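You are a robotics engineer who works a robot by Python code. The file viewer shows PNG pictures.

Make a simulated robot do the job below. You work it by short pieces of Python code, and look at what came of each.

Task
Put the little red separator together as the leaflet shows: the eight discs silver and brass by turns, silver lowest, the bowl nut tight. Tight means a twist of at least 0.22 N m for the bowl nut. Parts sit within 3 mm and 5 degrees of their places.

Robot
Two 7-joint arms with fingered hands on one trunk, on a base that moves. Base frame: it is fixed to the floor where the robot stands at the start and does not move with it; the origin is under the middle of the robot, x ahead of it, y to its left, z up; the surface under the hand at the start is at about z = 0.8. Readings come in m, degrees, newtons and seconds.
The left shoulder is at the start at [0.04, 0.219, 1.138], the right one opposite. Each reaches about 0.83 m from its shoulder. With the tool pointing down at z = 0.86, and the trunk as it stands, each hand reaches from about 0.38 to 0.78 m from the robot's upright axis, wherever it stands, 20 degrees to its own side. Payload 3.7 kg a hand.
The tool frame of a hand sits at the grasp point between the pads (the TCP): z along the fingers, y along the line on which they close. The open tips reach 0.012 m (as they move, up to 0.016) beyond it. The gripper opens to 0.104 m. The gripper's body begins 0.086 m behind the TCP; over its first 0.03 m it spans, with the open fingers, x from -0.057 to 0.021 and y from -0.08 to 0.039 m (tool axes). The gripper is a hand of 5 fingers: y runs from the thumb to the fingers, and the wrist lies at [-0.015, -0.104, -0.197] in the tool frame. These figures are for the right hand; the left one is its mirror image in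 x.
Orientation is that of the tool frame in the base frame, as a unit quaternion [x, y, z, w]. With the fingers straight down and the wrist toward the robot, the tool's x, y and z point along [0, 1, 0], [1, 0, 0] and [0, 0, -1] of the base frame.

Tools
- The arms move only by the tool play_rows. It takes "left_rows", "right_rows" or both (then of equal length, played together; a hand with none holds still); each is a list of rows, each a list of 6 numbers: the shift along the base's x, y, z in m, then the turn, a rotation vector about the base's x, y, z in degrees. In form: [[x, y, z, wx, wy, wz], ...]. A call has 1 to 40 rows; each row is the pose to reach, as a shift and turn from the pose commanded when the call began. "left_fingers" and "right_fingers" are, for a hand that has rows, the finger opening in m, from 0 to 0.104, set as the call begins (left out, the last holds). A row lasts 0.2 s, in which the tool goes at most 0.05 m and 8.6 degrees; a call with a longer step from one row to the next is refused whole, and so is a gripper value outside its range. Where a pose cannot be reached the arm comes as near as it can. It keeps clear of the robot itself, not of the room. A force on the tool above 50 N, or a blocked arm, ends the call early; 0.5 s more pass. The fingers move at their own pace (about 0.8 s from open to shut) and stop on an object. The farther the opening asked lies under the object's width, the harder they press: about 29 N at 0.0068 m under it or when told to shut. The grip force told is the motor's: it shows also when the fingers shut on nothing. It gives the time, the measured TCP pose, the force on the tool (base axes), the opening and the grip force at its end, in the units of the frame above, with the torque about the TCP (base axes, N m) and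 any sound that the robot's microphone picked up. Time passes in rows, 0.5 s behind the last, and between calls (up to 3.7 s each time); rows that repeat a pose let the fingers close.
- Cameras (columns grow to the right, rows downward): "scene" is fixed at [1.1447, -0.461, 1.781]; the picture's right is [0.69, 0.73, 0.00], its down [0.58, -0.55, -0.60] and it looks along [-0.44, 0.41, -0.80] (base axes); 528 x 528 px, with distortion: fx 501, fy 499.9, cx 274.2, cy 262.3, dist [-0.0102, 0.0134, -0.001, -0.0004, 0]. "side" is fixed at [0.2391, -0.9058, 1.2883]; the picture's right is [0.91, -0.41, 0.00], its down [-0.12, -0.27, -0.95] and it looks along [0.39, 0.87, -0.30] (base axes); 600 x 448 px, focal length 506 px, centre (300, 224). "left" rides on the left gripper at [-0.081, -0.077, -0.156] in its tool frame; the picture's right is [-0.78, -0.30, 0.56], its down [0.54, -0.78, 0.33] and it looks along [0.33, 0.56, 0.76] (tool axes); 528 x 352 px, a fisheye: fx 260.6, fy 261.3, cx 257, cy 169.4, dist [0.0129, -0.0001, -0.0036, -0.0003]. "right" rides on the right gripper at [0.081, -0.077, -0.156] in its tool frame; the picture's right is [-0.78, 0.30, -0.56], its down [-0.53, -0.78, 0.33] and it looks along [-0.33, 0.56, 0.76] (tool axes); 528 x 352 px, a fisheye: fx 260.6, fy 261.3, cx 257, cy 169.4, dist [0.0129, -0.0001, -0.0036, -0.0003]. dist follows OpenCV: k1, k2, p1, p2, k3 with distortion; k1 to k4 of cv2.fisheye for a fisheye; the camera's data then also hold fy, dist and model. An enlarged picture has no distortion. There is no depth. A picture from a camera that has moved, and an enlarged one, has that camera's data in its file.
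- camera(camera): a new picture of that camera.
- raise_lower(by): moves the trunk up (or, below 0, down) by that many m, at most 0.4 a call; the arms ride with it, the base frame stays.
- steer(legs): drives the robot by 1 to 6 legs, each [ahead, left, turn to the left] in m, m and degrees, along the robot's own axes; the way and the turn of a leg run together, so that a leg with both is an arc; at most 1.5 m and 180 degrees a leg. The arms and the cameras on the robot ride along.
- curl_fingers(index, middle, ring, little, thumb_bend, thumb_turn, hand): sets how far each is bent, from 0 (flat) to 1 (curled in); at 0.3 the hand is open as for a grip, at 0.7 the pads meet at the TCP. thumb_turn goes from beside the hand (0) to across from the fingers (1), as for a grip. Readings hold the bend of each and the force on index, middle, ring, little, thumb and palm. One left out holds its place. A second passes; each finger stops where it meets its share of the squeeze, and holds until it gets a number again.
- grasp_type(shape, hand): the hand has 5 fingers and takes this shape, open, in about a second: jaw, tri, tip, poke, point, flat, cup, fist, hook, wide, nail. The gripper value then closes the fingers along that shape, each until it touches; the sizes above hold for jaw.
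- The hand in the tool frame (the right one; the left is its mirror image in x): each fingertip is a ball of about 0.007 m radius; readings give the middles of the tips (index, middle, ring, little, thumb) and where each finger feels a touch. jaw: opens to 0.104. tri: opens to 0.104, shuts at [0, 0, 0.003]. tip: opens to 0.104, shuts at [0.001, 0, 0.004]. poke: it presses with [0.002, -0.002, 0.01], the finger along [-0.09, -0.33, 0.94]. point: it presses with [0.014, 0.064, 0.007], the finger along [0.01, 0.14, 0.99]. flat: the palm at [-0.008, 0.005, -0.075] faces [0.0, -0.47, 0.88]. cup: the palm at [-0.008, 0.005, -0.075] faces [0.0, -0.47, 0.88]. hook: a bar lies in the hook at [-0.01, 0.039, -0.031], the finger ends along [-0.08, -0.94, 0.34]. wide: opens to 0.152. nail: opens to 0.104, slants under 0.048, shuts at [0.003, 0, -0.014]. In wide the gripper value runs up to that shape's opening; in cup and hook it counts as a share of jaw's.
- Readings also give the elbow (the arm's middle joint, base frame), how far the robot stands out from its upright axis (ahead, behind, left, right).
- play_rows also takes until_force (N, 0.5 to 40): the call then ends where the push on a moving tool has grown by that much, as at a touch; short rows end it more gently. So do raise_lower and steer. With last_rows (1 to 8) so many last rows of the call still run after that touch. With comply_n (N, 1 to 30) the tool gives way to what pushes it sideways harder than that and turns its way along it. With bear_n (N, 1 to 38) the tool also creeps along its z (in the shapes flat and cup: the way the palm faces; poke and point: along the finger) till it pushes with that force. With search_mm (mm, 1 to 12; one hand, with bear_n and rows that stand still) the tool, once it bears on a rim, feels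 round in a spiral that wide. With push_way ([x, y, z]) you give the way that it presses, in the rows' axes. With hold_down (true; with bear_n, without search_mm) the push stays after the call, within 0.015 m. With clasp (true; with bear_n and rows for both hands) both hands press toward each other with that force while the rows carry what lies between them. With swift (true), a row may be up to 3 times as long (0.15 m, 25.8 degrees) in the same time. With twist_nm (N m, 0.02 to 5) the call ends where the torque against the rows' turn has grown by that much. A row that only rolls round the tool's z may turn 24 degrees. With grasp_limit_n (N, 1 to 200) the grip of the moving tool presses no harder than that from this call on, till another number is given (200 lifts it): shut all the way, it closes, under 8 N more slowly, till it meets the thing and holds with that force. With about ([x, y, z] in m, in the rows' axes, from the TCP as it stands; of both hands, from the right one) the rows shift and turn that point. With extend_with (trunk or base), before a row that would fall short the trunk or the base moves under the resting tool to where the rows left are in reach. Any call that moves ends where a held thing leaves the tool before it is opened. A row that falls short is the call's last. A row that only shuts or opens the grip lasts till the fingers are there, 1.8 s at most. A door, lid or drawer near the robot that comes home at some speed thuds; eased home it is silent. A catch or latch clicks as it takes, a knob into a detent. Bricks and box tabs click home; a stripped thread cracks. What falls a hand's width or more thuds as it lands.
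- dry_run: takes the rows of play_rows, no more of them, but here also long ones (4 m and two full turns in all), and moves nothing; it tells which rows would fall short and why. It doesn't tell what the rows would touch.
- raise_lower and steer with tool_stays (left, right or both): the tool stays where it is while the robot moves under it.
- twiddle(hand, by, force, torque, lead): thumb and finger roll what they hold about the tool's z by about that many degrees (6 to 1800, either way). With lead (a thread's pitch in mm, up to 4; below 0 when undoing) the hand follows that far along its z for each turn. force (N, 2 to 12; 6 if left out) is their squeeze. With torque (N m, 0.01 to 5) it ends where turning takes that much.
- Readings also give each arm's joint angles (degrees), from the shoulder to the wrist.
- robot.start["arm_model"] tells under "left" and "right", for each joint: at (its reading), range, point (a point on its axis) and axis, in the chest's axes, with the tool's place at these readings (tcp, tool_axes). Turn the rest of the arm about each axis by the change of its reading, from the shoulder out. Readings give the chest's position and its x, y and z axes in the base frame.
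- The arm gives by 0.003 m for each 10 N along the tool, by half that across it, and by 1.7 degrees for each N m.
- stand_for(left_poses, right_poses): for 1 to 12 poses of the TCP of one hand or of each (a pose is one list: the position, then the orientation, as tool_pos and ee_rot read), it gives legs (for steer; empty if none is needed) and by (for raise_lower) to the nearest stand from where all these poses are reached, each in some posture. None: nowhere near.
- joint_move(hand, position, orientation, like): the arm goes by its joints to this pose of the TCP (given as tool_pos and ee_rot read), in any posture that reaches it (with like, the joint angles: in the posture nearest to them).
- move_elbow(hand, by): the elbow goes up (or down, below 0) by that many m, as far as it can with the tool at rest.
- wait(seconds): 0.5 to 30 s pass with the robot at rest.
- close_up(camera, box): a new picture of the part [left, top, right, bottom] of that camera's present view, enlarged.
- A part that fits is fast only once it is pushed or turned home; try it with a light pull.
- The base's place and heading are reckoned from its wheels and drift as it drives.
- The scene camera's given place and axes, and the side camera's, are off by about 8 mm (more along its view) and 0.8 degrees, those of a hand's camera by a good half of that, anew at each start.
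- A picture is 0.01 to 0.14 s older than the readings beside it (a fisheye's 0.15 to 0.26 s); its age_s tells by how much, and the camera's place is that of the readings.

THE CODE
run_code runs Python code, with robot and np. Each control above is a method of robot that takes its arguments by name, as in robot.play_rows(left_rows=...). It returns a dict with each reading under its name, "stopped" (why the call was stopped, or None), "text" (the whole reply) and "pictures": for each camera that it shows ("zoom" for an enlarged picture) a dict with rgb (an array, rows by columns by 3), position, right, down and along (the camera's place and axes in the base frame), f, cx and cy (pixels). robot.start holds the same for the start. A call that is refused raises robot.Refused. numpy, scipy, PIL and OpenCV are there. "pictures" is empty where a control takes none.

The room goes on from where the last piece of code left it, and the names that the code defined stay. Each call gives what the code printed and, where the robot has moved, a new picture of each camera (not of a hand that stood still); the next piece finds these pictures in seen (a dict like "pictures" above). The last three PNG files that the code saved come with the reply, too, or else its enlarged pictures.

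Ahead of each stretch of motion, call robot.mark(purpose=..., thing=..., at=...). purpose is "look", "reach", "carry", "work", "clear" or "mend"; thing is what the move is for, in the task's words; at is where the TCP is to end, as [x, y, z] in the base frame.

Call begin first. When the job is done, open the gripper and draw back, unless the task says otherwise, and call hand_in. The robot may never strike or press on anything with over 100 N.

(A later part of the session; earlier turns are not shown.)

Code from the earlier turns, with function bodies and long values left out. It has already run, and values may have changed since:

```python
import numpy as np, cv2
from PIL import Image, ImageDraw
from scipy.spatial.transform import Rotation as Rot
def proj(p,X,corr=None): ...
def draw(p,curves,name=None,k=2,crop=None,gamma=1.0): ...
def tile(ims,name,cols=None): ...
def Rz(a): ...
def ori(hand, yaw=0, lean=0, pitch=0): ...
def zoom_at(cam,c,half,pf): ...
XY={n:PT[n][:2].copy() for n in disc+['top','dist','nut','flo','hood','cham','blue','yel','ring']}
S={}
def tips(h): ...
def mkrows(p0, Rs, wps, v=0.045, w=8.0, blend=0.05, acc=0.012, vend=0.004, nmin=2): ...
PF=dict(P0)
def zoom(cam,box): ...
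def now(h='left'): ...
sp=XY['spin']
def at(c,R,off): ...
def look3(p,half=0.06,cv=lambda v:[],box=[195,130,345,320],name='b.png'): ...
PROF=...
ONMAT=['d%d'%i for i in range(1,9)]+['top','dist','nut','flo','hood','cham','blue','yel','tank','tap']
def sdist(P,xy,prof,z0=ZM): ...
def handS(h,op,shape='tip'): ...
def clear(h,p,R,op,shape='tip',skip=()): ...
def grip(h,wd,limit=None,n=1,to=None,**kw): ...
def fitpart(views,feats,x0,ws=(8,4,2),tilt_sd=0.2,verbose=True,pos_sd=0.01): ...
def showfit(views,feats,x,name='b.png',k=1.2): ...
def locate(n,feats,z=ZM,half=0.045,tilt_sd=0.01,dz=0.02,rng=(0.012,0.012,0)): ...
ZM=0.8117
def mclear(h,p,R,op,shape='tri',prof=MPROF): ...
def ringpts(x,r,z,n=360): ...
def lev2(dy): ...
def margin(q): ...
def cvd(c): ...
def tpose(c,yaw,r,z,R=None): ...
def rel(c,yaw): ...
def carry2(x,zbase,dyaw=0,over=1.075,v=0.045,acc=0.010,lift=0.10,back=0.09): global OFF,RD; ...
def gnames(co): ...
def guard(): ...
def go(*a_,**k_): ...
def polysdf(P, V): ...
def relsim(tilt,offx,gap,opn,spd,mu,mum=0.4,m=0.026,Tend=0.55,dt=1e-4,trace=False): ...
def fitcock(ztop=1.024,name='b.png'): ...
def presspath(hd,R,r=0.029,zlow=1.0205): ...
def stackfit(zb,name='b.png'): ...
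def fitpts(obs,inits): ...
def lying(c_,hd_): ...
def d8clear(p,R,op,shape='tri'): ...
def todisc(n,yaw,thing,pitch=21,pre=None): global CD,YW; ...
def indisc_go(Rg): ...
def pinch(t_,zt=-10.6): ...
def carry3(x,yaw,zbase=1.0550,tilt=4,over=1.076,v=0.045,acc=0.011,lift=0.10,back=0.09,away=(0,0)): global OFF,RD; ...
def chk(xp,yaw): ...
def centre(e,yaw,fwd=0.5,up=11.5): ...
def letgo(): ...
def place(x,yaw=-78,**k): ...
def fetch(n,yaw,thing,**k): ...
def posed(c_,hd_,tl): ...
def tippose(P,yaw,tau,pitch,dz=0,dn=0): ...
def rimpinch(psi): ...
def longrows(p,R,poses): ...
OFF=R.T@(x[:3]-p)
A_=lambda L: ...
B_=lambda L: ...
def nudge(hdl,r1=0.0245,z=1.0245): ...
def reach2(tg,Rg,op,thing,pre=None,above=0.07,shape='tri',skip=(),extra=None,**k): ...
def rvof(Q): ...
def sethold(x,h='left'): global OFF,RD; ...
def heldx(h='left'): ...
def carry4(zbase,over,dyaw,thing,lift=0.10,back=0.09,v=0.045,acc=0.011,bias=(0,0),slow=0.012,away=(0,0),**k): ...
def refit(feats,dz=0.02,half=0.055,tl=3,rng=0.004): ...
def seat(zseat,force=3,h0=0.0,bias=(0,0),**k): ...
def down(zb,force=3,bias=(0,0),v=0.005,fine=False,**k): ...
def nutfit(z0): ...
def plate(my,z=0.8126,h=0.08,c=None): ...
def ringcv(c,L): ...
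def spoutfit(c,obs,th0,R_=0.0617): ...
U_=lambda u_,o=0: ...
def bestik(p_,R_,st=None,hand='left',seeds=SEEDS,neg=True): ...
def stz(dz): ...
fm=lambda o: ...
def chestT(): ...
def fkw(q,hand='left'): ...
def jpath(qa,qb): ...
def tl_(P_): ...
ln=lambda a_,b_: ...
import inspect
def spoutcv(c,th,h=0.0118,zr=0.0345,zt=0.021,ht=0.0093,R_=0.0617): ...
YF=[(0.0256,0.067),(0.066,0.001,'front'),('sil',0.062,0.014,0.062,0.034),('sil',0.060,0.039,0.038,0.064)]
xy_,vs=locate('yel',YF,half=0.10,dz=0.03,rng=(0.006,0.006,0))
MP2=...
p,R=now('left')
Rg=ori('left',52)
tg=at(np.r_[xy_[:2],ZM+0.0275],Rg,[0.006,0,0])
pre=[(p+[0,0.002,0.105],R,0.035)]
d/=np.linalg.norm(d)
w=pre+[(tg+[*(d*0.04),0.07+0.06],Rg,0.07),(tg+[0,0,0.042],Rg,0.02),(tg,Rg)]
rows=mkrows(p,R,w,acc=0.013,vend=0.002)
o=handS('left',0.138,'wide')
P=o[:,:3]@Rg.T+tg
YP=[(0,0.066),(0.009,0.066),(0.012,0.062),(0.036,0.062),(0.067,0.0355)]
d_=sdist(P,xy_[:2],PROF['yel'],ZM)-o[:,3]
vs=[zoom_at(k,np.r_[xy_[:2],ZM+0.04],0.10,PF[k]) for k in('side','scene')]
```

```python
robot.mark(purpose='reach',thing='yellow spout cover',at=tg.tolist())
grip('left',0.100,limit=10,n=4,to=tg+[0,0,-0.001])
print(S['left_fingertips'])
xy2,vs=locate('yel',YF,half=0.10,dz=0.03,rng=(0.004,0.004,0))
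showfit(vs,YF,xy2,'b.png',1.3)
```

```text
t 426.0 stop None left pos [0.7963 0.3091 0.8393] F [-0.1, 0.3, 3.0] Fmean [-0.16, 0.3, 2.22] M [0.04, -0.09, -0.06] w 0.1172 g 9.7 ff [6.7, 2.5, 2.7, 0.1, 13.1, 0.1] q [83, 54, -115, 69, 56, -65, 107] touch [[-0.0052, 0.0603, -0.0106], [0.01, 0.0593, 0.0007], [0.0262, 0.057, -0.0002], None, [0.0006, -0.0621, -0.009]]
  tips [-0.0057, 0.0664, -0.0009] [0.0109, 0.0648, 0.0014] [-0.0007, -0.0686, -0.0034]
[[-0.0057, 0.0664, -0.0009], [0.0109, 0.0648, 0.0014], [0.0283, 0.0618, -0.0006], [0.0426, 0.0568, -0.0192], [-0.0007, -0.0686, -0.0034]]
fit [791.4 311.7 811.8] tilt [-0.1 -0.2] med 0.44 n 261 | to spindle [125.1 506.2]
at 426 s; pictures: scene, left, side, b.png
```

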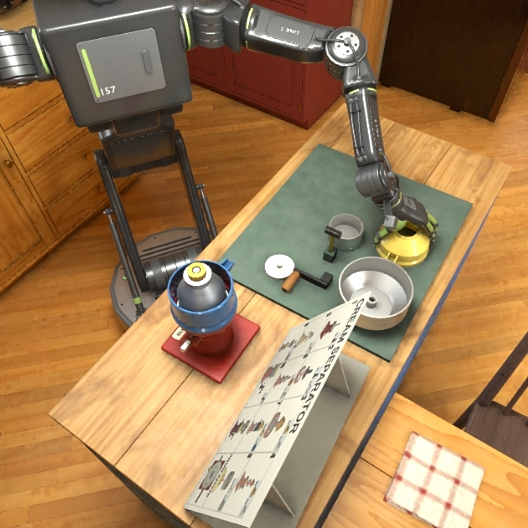

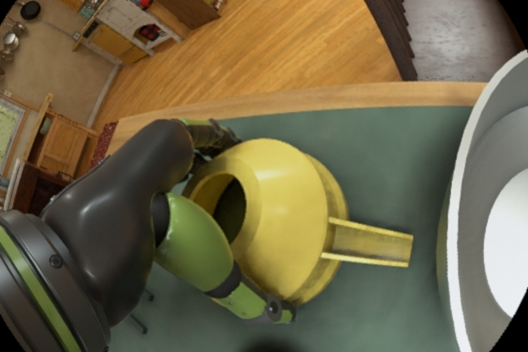

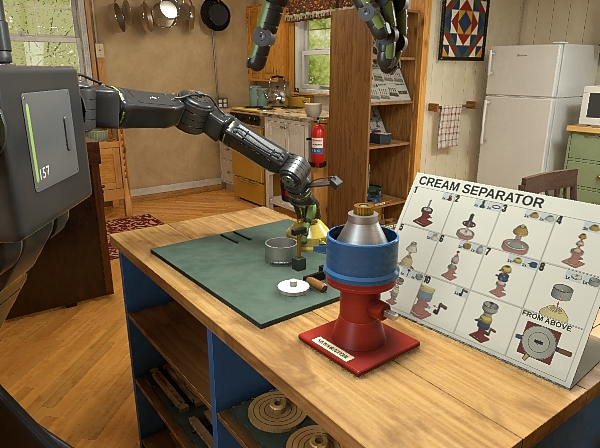

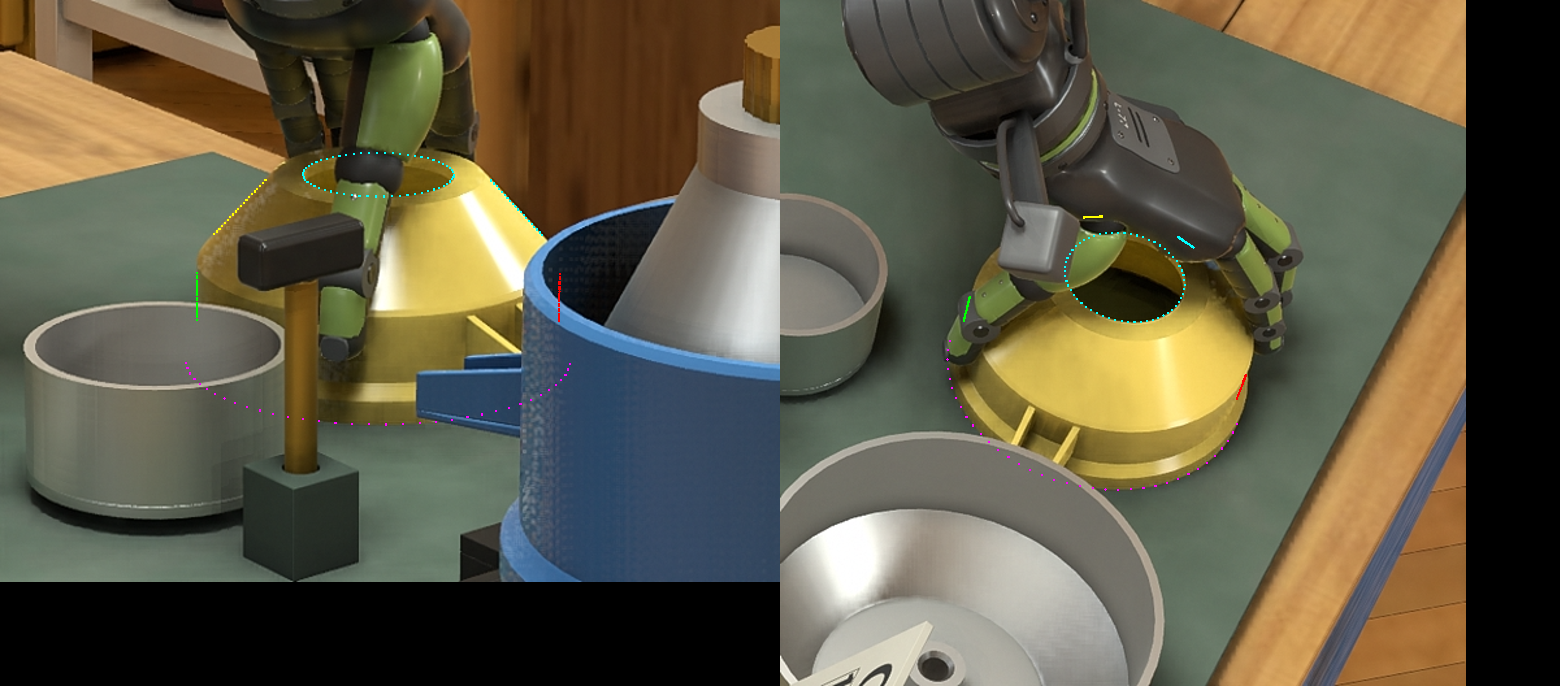

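```python
sethold(xy2); print(OFF.round(4))
ONMAT.remove('yel')
r=carry4(1.030,1.092,-110.0,'yellow spout cover',lift=0.17,back=0.11,away=(-0.008,0.010),bias=(0.0004,0.0005),tail=1)
x=refit(YF,dz=0.035,half=0.10); print(x.round(4),np.degrees(x[3:5]).round(1),((x[:2]-sp)*1e3).round(1))
```

```text
[ 0.0054 -0.0008  0.0276]
go n=25 err [0.8 0.5 0.7] [-0.2  0.2  0.2] | t 432.0 stop None left pos [ 0.6633 -0.1971  1.0582] F [-0.3, -0.7, -1.7] Fmean None M [-0.02, -0.03, -0.03] w 0.1184 g 10.3 ff [4.0, 2.5, 4.3, 0.0, 10.8, 0.0] q [101, 20, -98, 77, 86, -54, 25] touch [[-0.0049, 0.0591, -0.0087], [0.0105, 0.0589, 0.0004], [0.0269, 0.0549, 0.0006], None, [-0.0001, -0.0629, -0.0091]]
fit [ 665.8 -192.8 1029.9] tilt [0.3 0.6] med 0.57 n 254 | to spindle [-0.5  1.6]
pred diff [-1.6  0.7 -0.8]
[ 0.6658 -0.1928  1.0299  0.0053  0.0108] [0.3 0.6] [-0.5  1.6]
at 432 s; pictures: scene, left, side, b.png
```

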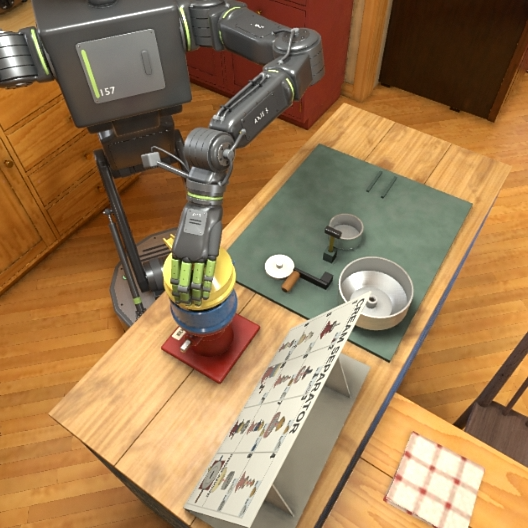

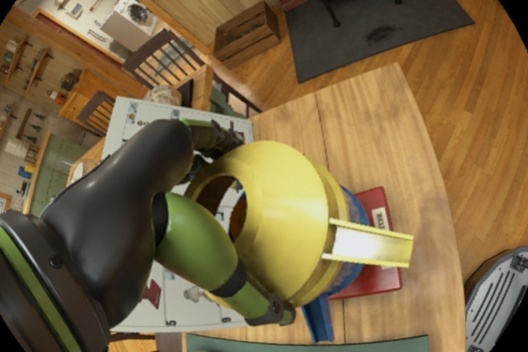

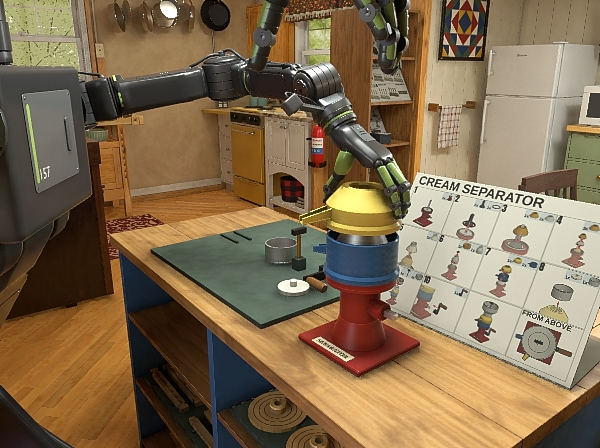

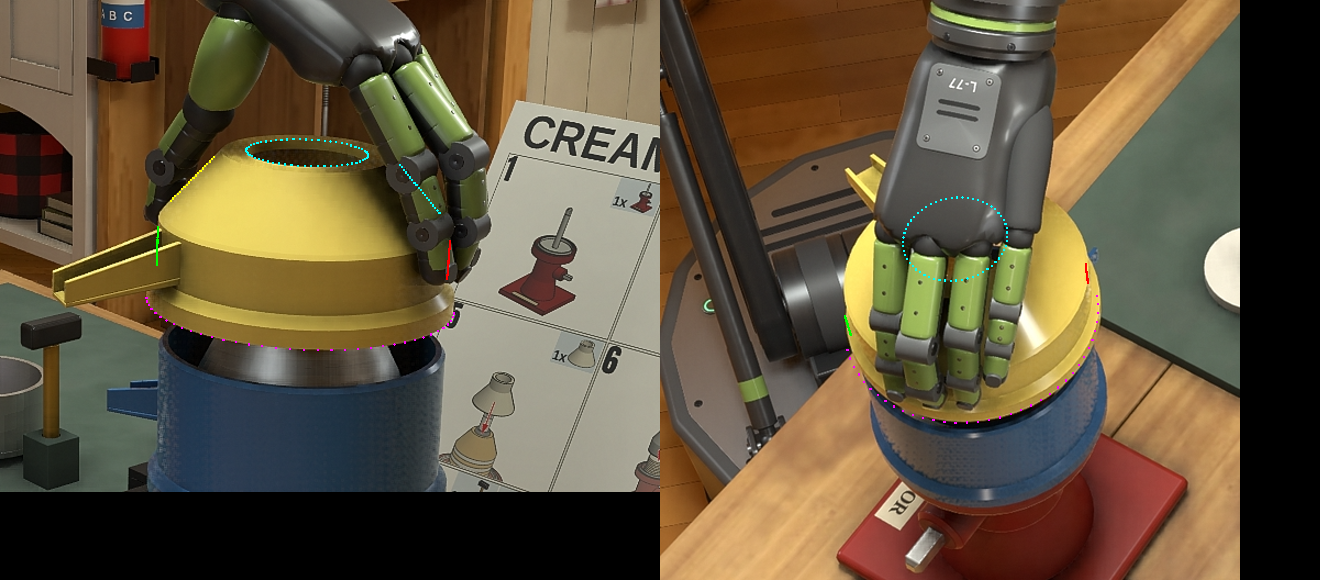

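```python
xb=heldx()
def spoutcv2(x,th,**k):
    Q=Rot.from_rotvec([x[3],x[4],0]).as_matrix(); return spoutcv(np.zeros(3),th,**k)@Q.T+x[:3]
vs=[zoom_at(k,xb[:3]+Rz(175)@[0.085,0,0.025],0.04,PF[k]) for k in('side','scene')]
tile([draw(v,[spoutcv2(xb,175.1)],k=1.4) for v in vs],'a.png')
```

```text
at 432 s; pictures: a.png
```

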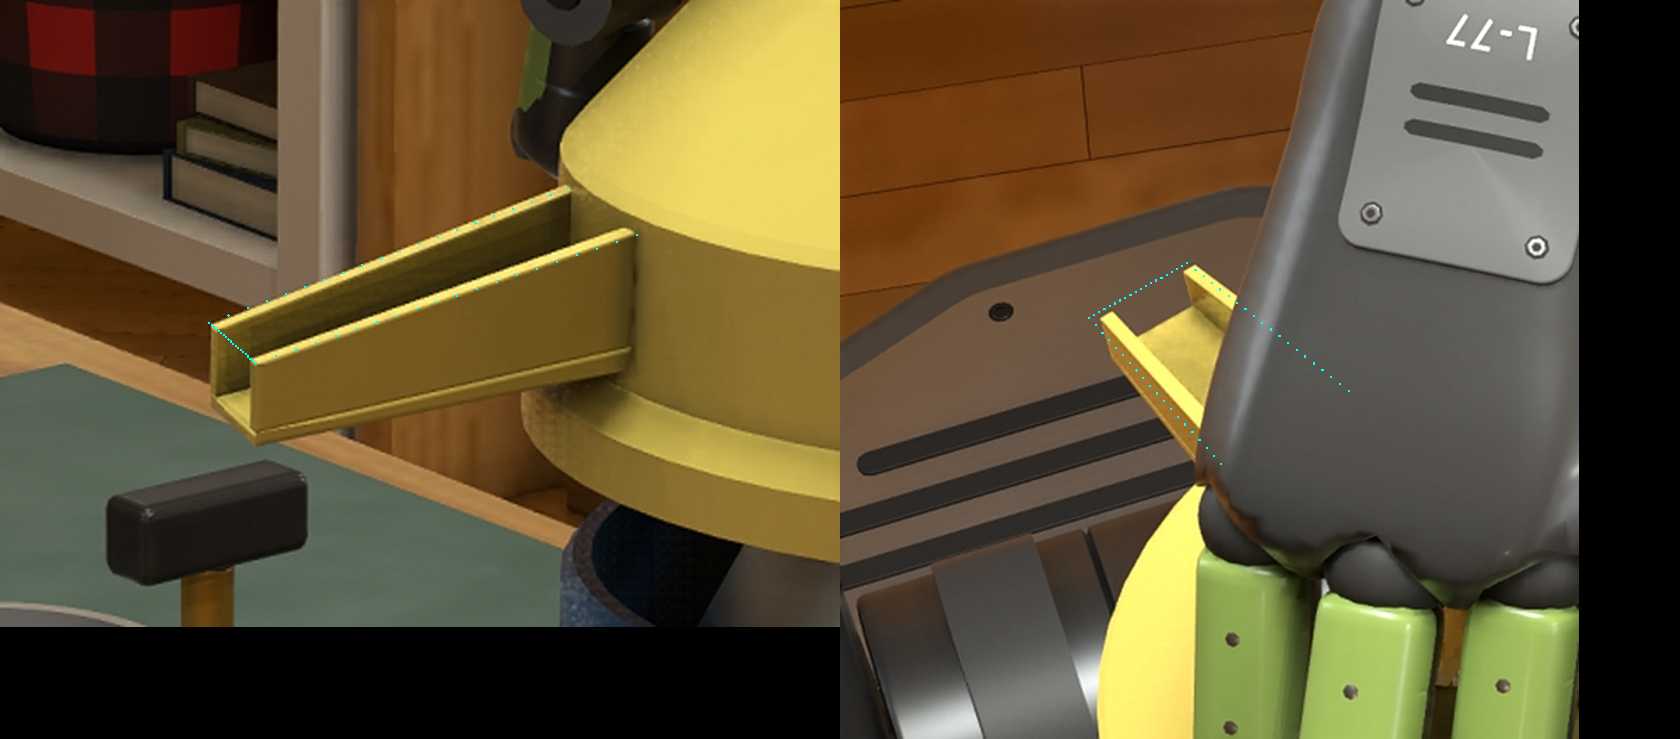

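```python
robot.mark(purpose='carry',thing='yellow spout cover',at=(now('left')[0]+[0,0,-0.026]).tolist())
r=down(1.000,force=4,bias=(0.0002,0.0004))
print(r['stopped'])
x=refit(YF,dz=0.025,half=0.10); print(x.round(4),np.degrees(x[3:5]).round(1),((x[:2]-sp)*1e3).round(1))
```

```text
>> stopped in row 7 (left hand): the force on the tool changed by as much as was asked; the commanded pose now lies on the row's line, as far along as the tool got
go n=7 err [0.  0.5 2.9] [-0.3  0.   0.1] | t 434.2 stop stopped in row 7 (left hand): the force on the tool changed by as much as was asked; the commanded pose now lies on the row's line, as far along as the tool got left pos [ 0.6637 -0.1977  1.0312] F [0.4, 0.0, -0.4] Fmean None M [-0.04, 0.0, 0.02] w 0.1184 g 9.9 ff [4.1, 2.7, 4.6, 0.0, 10.7, 0.0] q [99, 20, -101, 78, 83, -50, 27] touch [[-0.0048, 0.0582, -0.009], [0.0101, 0.059, 0.0012], [0.0272, 0.0566, -0.0006], None, [0.0013, -0.0638, -0.009]]
base [ 6.6650e-01 -1.9360e-01  1.0029e+00 -4.9000e-03  6.0000e-04]
stopped in row 7 (left hand): the force on the tool changed by as much as was asked; the commanded pose now lies on the row's line, as far along as the tool got
fit [ 670.1 -191.  1005.1] tilt [ 2.5 -2.7] med 0.65 n 249 | to spindle [3.8 3.4]
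pred diff [3.6 2.6 2.2]
[ 0.6701 -0.191   1.0051  0.044  -0.0475] [ 2.5 -2.7] [3.8 3.4]
at 434 s; pictures: scene, left, side, b.png
```

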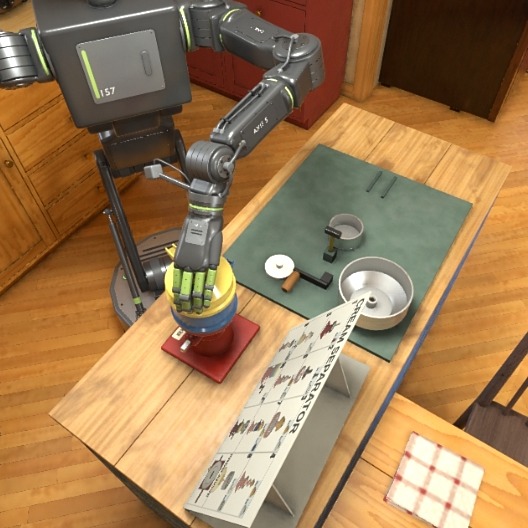

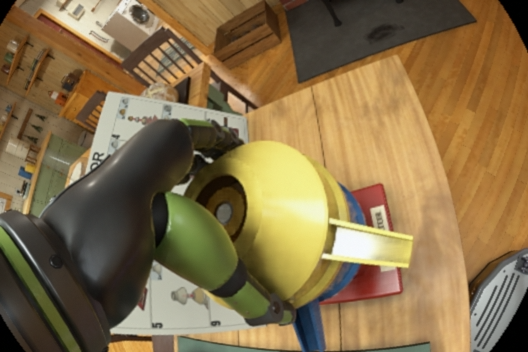

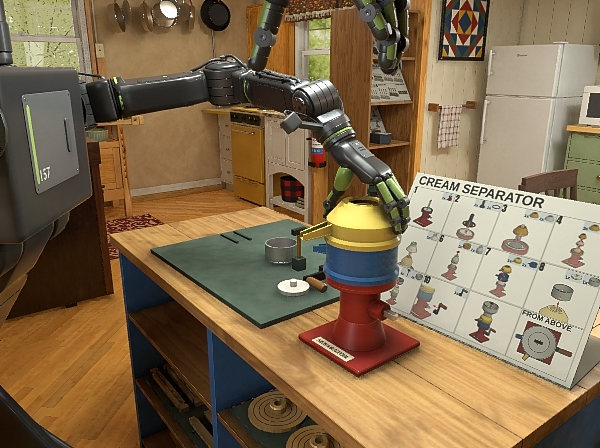

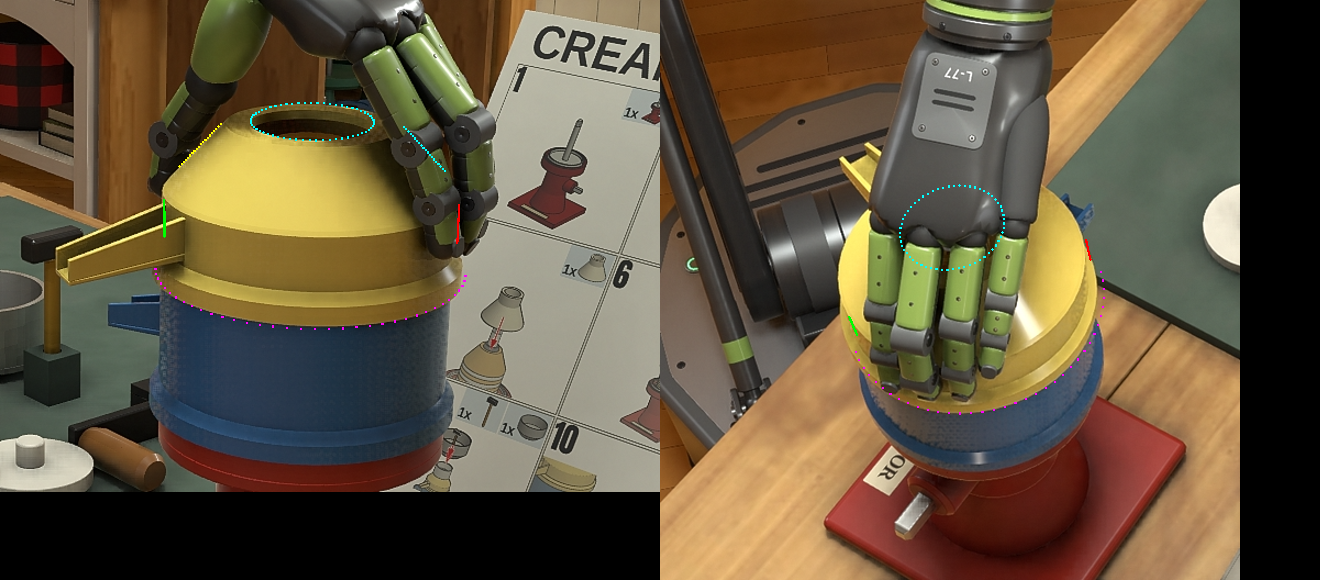

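```python
x0=np.array([0.6665,-0.1938,1.0029,0,0])
vs=[zoom_at(k,x0[:3]+[0,0,0.02],0.085,PF[k]) for k in('side','scene')]
YF2=YF+[(0.062,0.036,'front')]
showfit(vs,YF2,x0,'a.png',1.5)
x=fitpart(vs,YF2,x0,ws=(3,2)); showfit(vs,YF2,x,'b.png',1.5)
```

```text
fit [ 666.5 -193.  1003.5] tilt [0.2 0.2] med 0.45 n 313 | to spindle [0.2 1.5]
at 434 s; pictures: a.png, b.png
```

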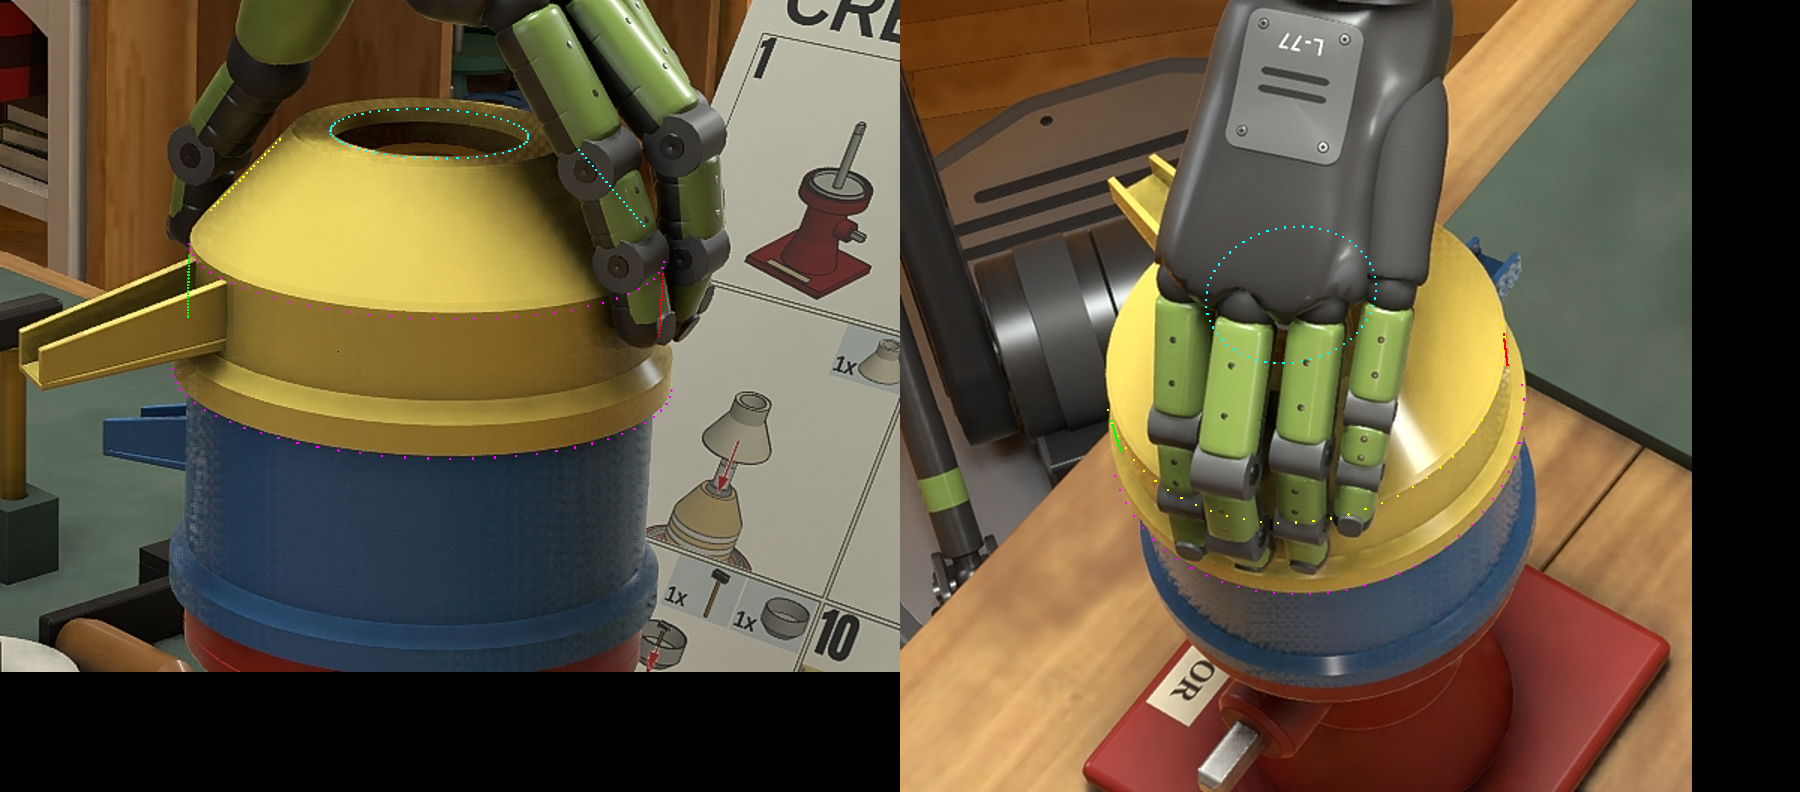

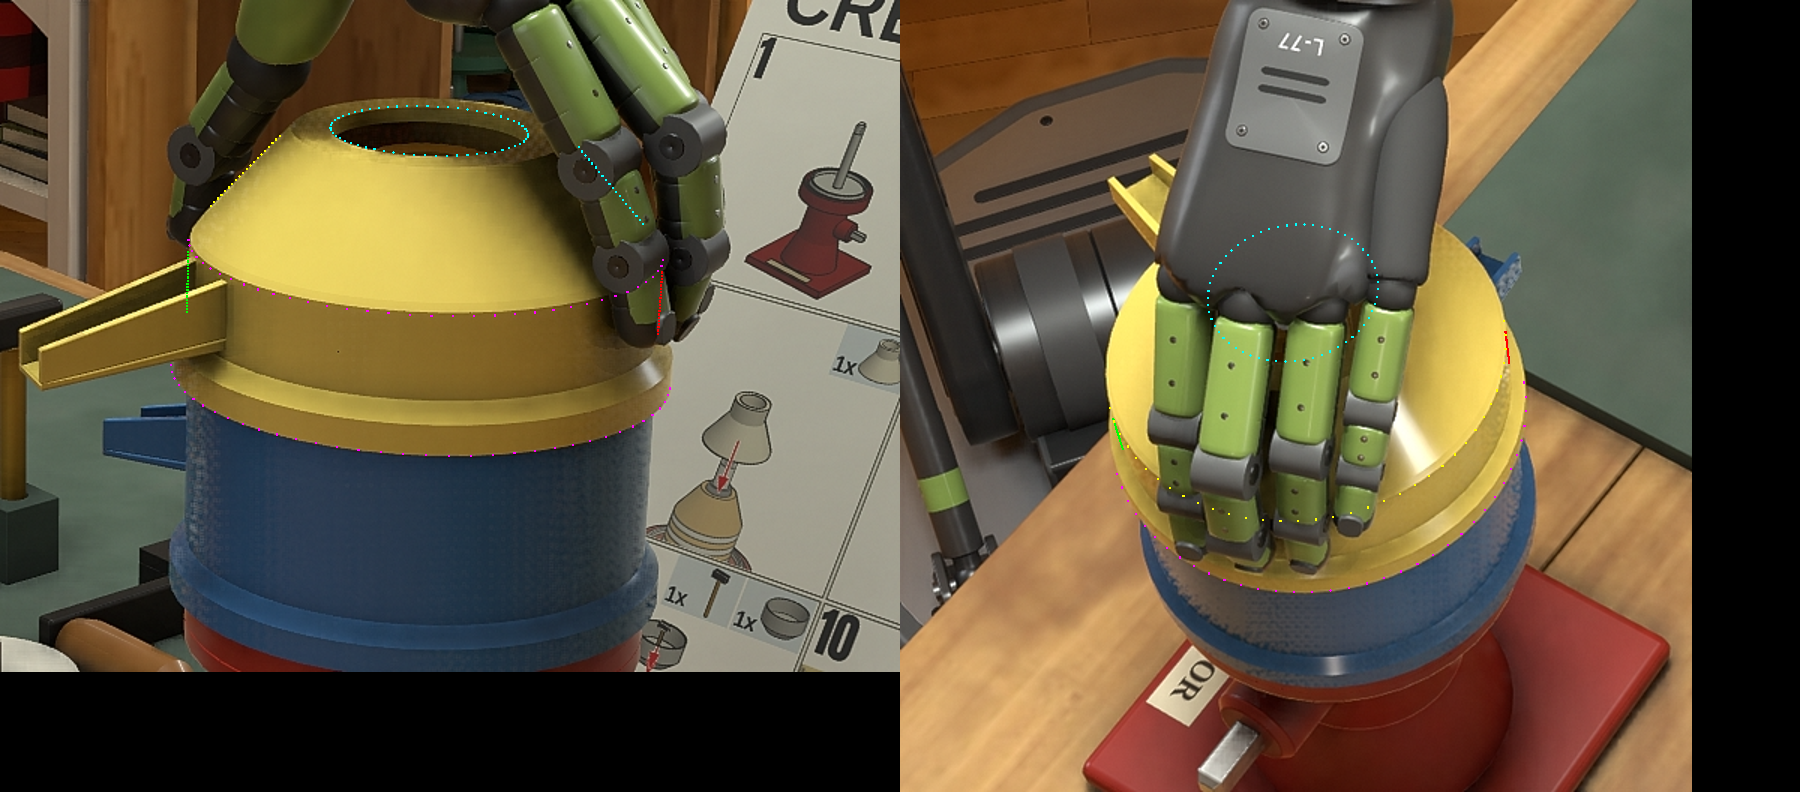

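```python
xyel=x.copy()
CHF=[(0.0383,0.049),(0.042,0.0485),('sil',0.042,0.015,0.042,0.045)]
xc,vs=locate('cham',CHF,half=0.06,dz=0.025,rng=(0.006,0.006,0))
showfit(vs,CHF,xc,'b.png',1.5)
tile([draw(v_,[],k=1.5,gamma=0.7) for v_ in vs],'a.png')
print(PROF['cham'])
```

```text
fit [678.1 226.  812. ] tilt [-0.1  0. ] med 0.37 n 288 | to spindle [ 11.8 420.5]
[(0, 0.042), (0.049, 0.042)]
at 434 s; pictures: b.png, a.png
```

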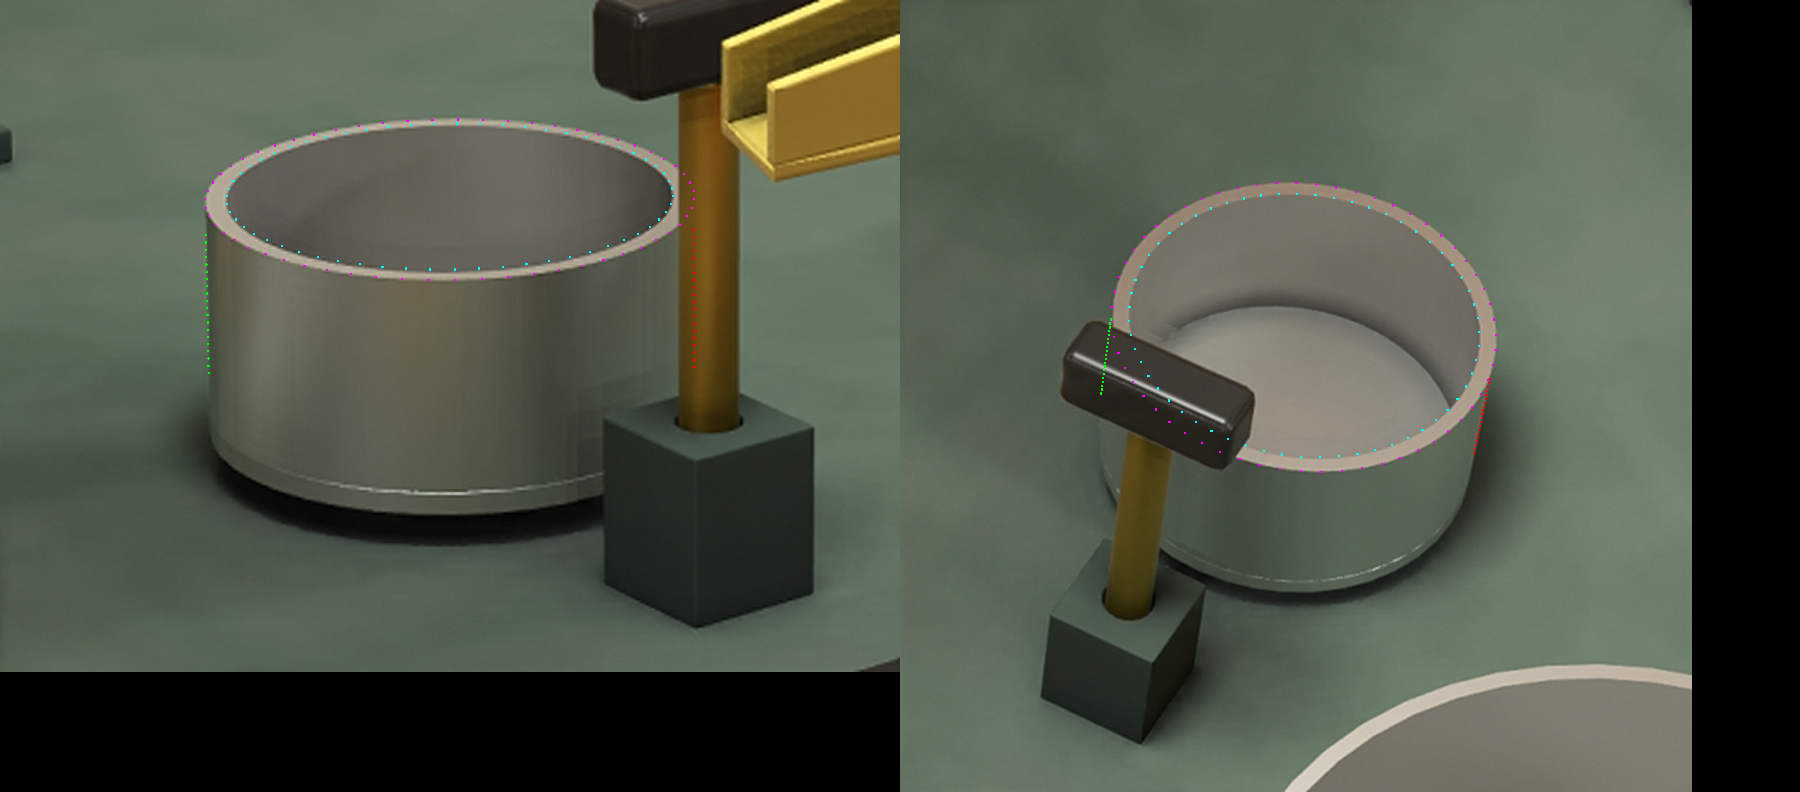

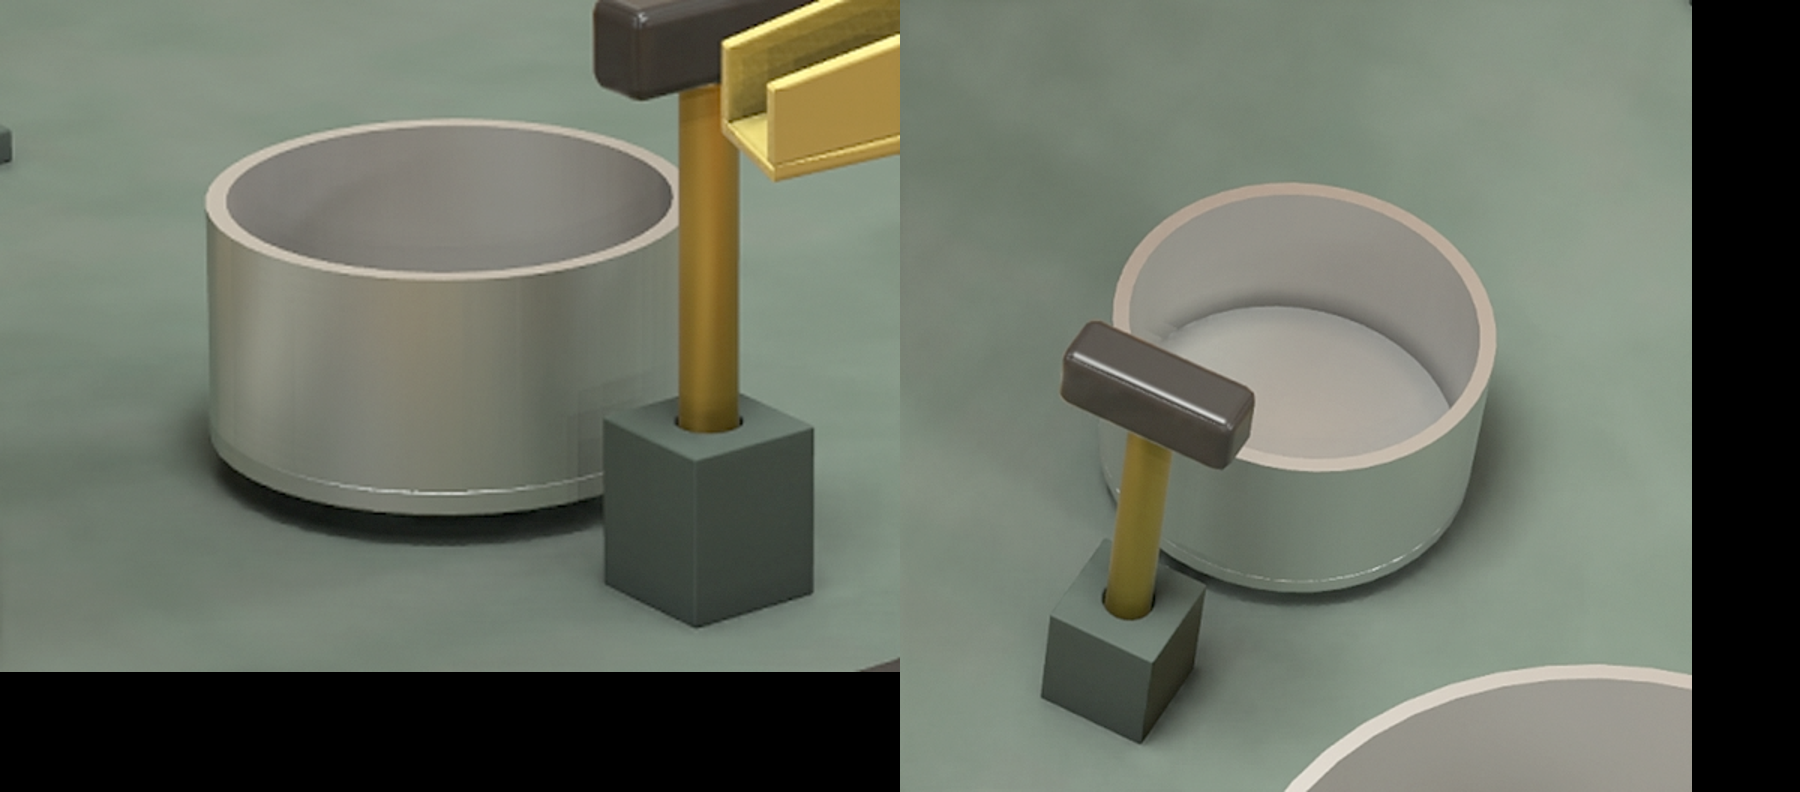

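```python
XY['cham']=xc[:2].copy()
MP2=[(0.0,0.066),(0.202,0.066),(0.204,0.062),(0.228,0.062),(0.2588,0.0355)]
p,R=now('left')
Rg=ori('left',0); tg=at(np.r_[xc[:2],ZM+0.036],Rg,[0.004,0,0])
pre=[(p+[0,0.002,0.085],R,0.035)]
d=(p-tg)[:2]; d/=np.linalg.norm(d)
w=pre+[(tg+[*(d*0.04),0.09+0.06],Rg,0.07),(tg+[0,0,0.054],Rg,0.02),(tg,Rg)]
rows=mkrows(p,R,w,acc=0.013,vend=0.002)
print([(int(r_[2]*1e3),mclear('left',p+r_[:3],Rot.from_rotvec(np.radians(r_[3:])).as_matrix()@R,0.136,'wide',MP2)) for r_ in rows])
print([clear('left',p+r_[:3],Rot.from_rotvec(np.radians(r_[3:])).as_matrix()@R,0.136,'wide')[0] for r_ in rows])
print(clear('left',tg,Rg,0.136,'wide'))
# wall's lower edge
v=vs[0]
for z in (0.004,0.005,0.006,0.007,0.010):
    P_=ringpts(xc,0.042,z); u=proj(v,P_); print(z,(u[:,1].max()*1.5).round(1))
```

```text
[(8, 0), (29, 14), (61, 35), (76, 43), (66, 29), (53, 36), (40, 58), (27, 92), (15, 135), (2, 179), (-10, 213), (-23, 228), (-46, 239), (-79, 246), (-117, 254), (-148, 255), (-169, 254), (-181, 254), (-183, 254)]
[('mat', 226), ('mat', 247), ('mat', 279), ('mat', 294), ('flo', 281), ('tap', 251), ('tap', 221), ('tank', 192), ('tank', 164), ('tap', 140), ('tap', 113), ('tap', 93), ('tap', 74), ('tap', 52), ('tap', 42), ('cham', 32), ('cham', 15), ('cham', 9), ('cham', 9)]
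[('cham', 9), ('tap', 26), ('mat', 35)]
0.004 528.8
0.005 523.2
0.006 517.7
0.007 512.1
0.01 495.5
at 434 s; pictures: none, as the robot has not moved
```

```python
robot.mark(purpose='clear',thing='yellow spout cover',at=p.tolist())
grip('left',0.136,limit=200,n=1)
r=reach2(tg,Rg,0.136,'float chamber',pre=pre,above=0.09,shape='wide',skip=())
robot.mark(purpose='reach',thing='float chamber',at=tg.tolist())
grip('left',0.068,limit=10,n=5,to=tg)
print(S['left_fingertips'])
xc2,vs=locate('cham',CHF,half=0.07,dz=0.025,rng=(0.005,0.005,0))
showfit(vs,CHF,xc2,'b.png',1.3)
```

```text
t 435.5 stop None left pos [ 0.6634 -0.1971  1.031 ] F [-0.5, 0.1, -0.7] Fmean [0.08, 0.14, 0.1] M [0.02, -0.03, 0.03] w 0.1366 g 0.1 ff [0.0, 0.0, 0.0, 0.0, 0.1, 0.0] q [99, 20, -101, 78, 84, -50, 27] 
  tips [-0.0056, 0.0752, -0.0076] [0.0112, 0.0754, -0.0057] [0.0006, -0.0758, -0.0085]
min clearance ('cham', 9)
go n=19 err [-0.3 -0.3  0.4] [ 0.1  0.2 -0. ] | t 440.2 stop None left pos [0.6777 0.2218 0.8481] F [0.0, -0.5, -0.2] Fmean None M [-0.03, -0.02, 0.0] w 0.1367 g 0.1 ff [0.0, 0.0, 0.0, 0.0, 0.1, 0.0] q [87, 73, -119, 109, 34, -50, 87] 
t 442.6 stop None left pos [0.6799 0.2208 0.8482] F [-0.2, -0.1, 1.9] Fmean [-0.29, 0.19, 0.25] M [-0.02, -0.03, -0.01] w 0.0795 g 9.1 ff [5.6, 3.5, 0.3, 0.0, 9.1, 0.0] q [87, 73, -119, 109, 34, -50, 87] touch [[-0.0064, 0.038, 0.0036], [0.0118, 0.0374, 0.0041], None, None, [-0.0001, -0.0423, -0.004]]
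  tips [-0.0058, 0.0431, 0.0041] [0.011, 0.0437, 0.0039] [0.0005, -0.0493, 0.0033]
[[-0.0058, 0.0431, 0.0041], [0.011, 0.0437, 0.0039], [0.0266, 0.0377, -0.0008], [0.0433, 0.0389, -0.0119], [0.0005, -0.0493, 0.0033]]
fit [676.6 227.6 811.6] tilt [0.2 0.3] med 0.58 n 221 | to spindle [ 10.3 422. ]
at 443 s; pictures: scene, left, side, b.png
```

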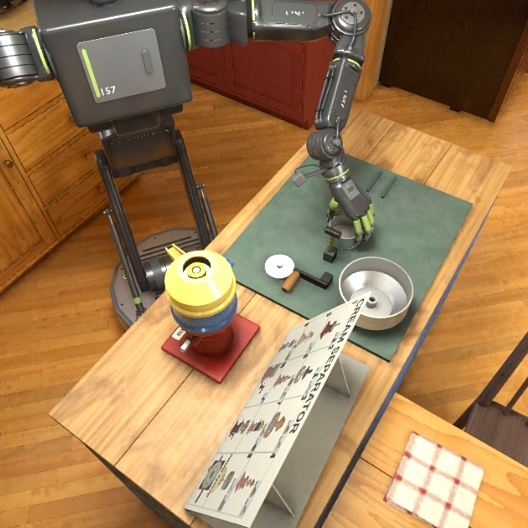

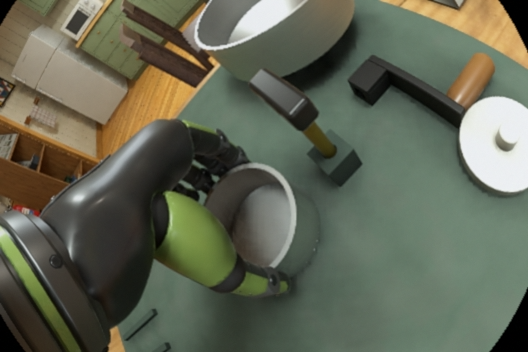

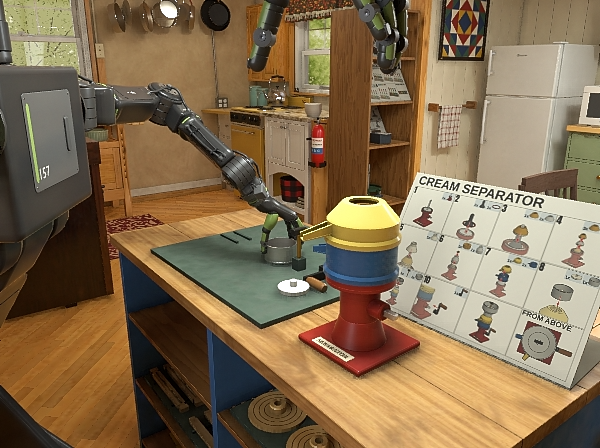

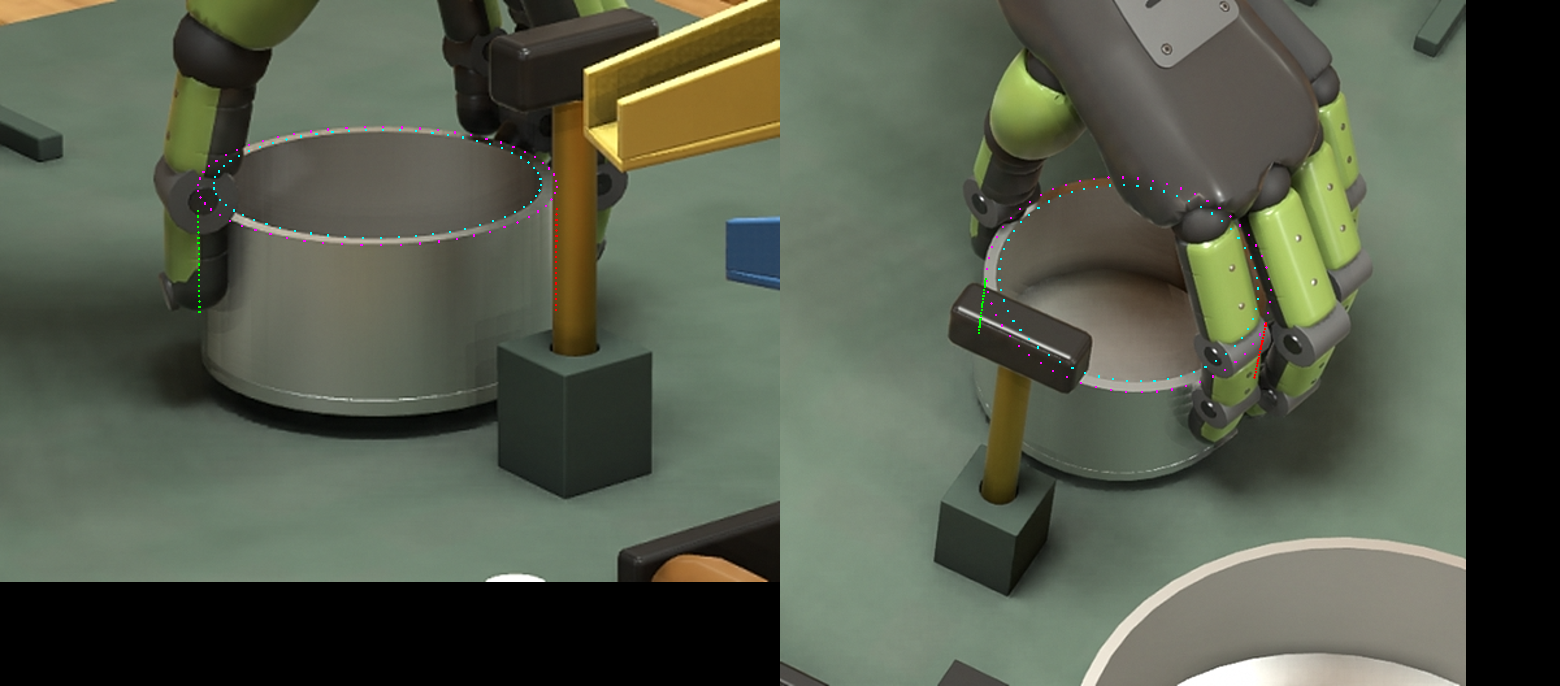

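```python
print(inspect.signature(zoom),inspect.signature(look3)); print(list(PF.keys()))
HC1={'full':robot.camera(camera='left')['pictures']['left'],'pose':now('left')}
HC1['crank']=robot.close_up(camera='left',box=[335,30,515,150])['pictures']['zoom']
HC1['tap']=robot.close_up(camera='left',box=[215,55,410,185])['pictures']['zoom']
Image.fromarray(HC1['crank']['rgb']).save('c.png')
sethold(xc2); print(OFF.round(4)); ONMAT.remove('cham')
r=carry4(1.082,1.105,-15.0,'float chamber',lift=0.19,back=0.11,away=(-0.004,0.012),bias=(0.0002,0.0008),tail=1)
x=refit(CHF,dz=0.015,half=0.07); print(x.round(4),np.degrees(x[3:5]).round(1),((x[:2]-sp)*1e3).round(1))
```

```text
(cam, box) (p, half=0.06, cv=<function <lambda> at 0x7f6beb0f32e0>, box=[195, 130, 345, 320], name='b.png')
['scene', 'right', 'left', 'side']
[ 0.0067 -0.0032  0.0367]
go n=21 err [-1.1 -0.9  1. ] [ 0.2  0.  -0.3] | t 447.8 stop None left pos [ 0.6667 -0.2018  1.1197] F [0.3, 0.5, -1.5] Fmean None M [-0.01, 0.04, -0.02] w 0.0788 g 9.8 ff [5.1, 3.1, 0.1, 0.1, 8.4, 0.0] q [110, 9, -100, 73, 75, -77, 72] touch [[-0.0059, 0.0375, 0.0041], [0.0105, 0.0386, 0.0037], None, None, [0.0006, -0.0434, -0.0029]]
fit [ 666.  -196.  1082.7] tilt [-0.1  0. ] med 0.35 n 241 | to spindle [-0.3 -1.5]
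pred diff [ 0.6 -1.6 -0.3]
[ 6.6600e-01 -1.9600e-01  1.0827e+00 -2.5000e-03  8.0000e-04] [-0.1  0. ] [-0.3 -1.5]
at 448 s; pictures: scene, left, side, c.png, b.png
```

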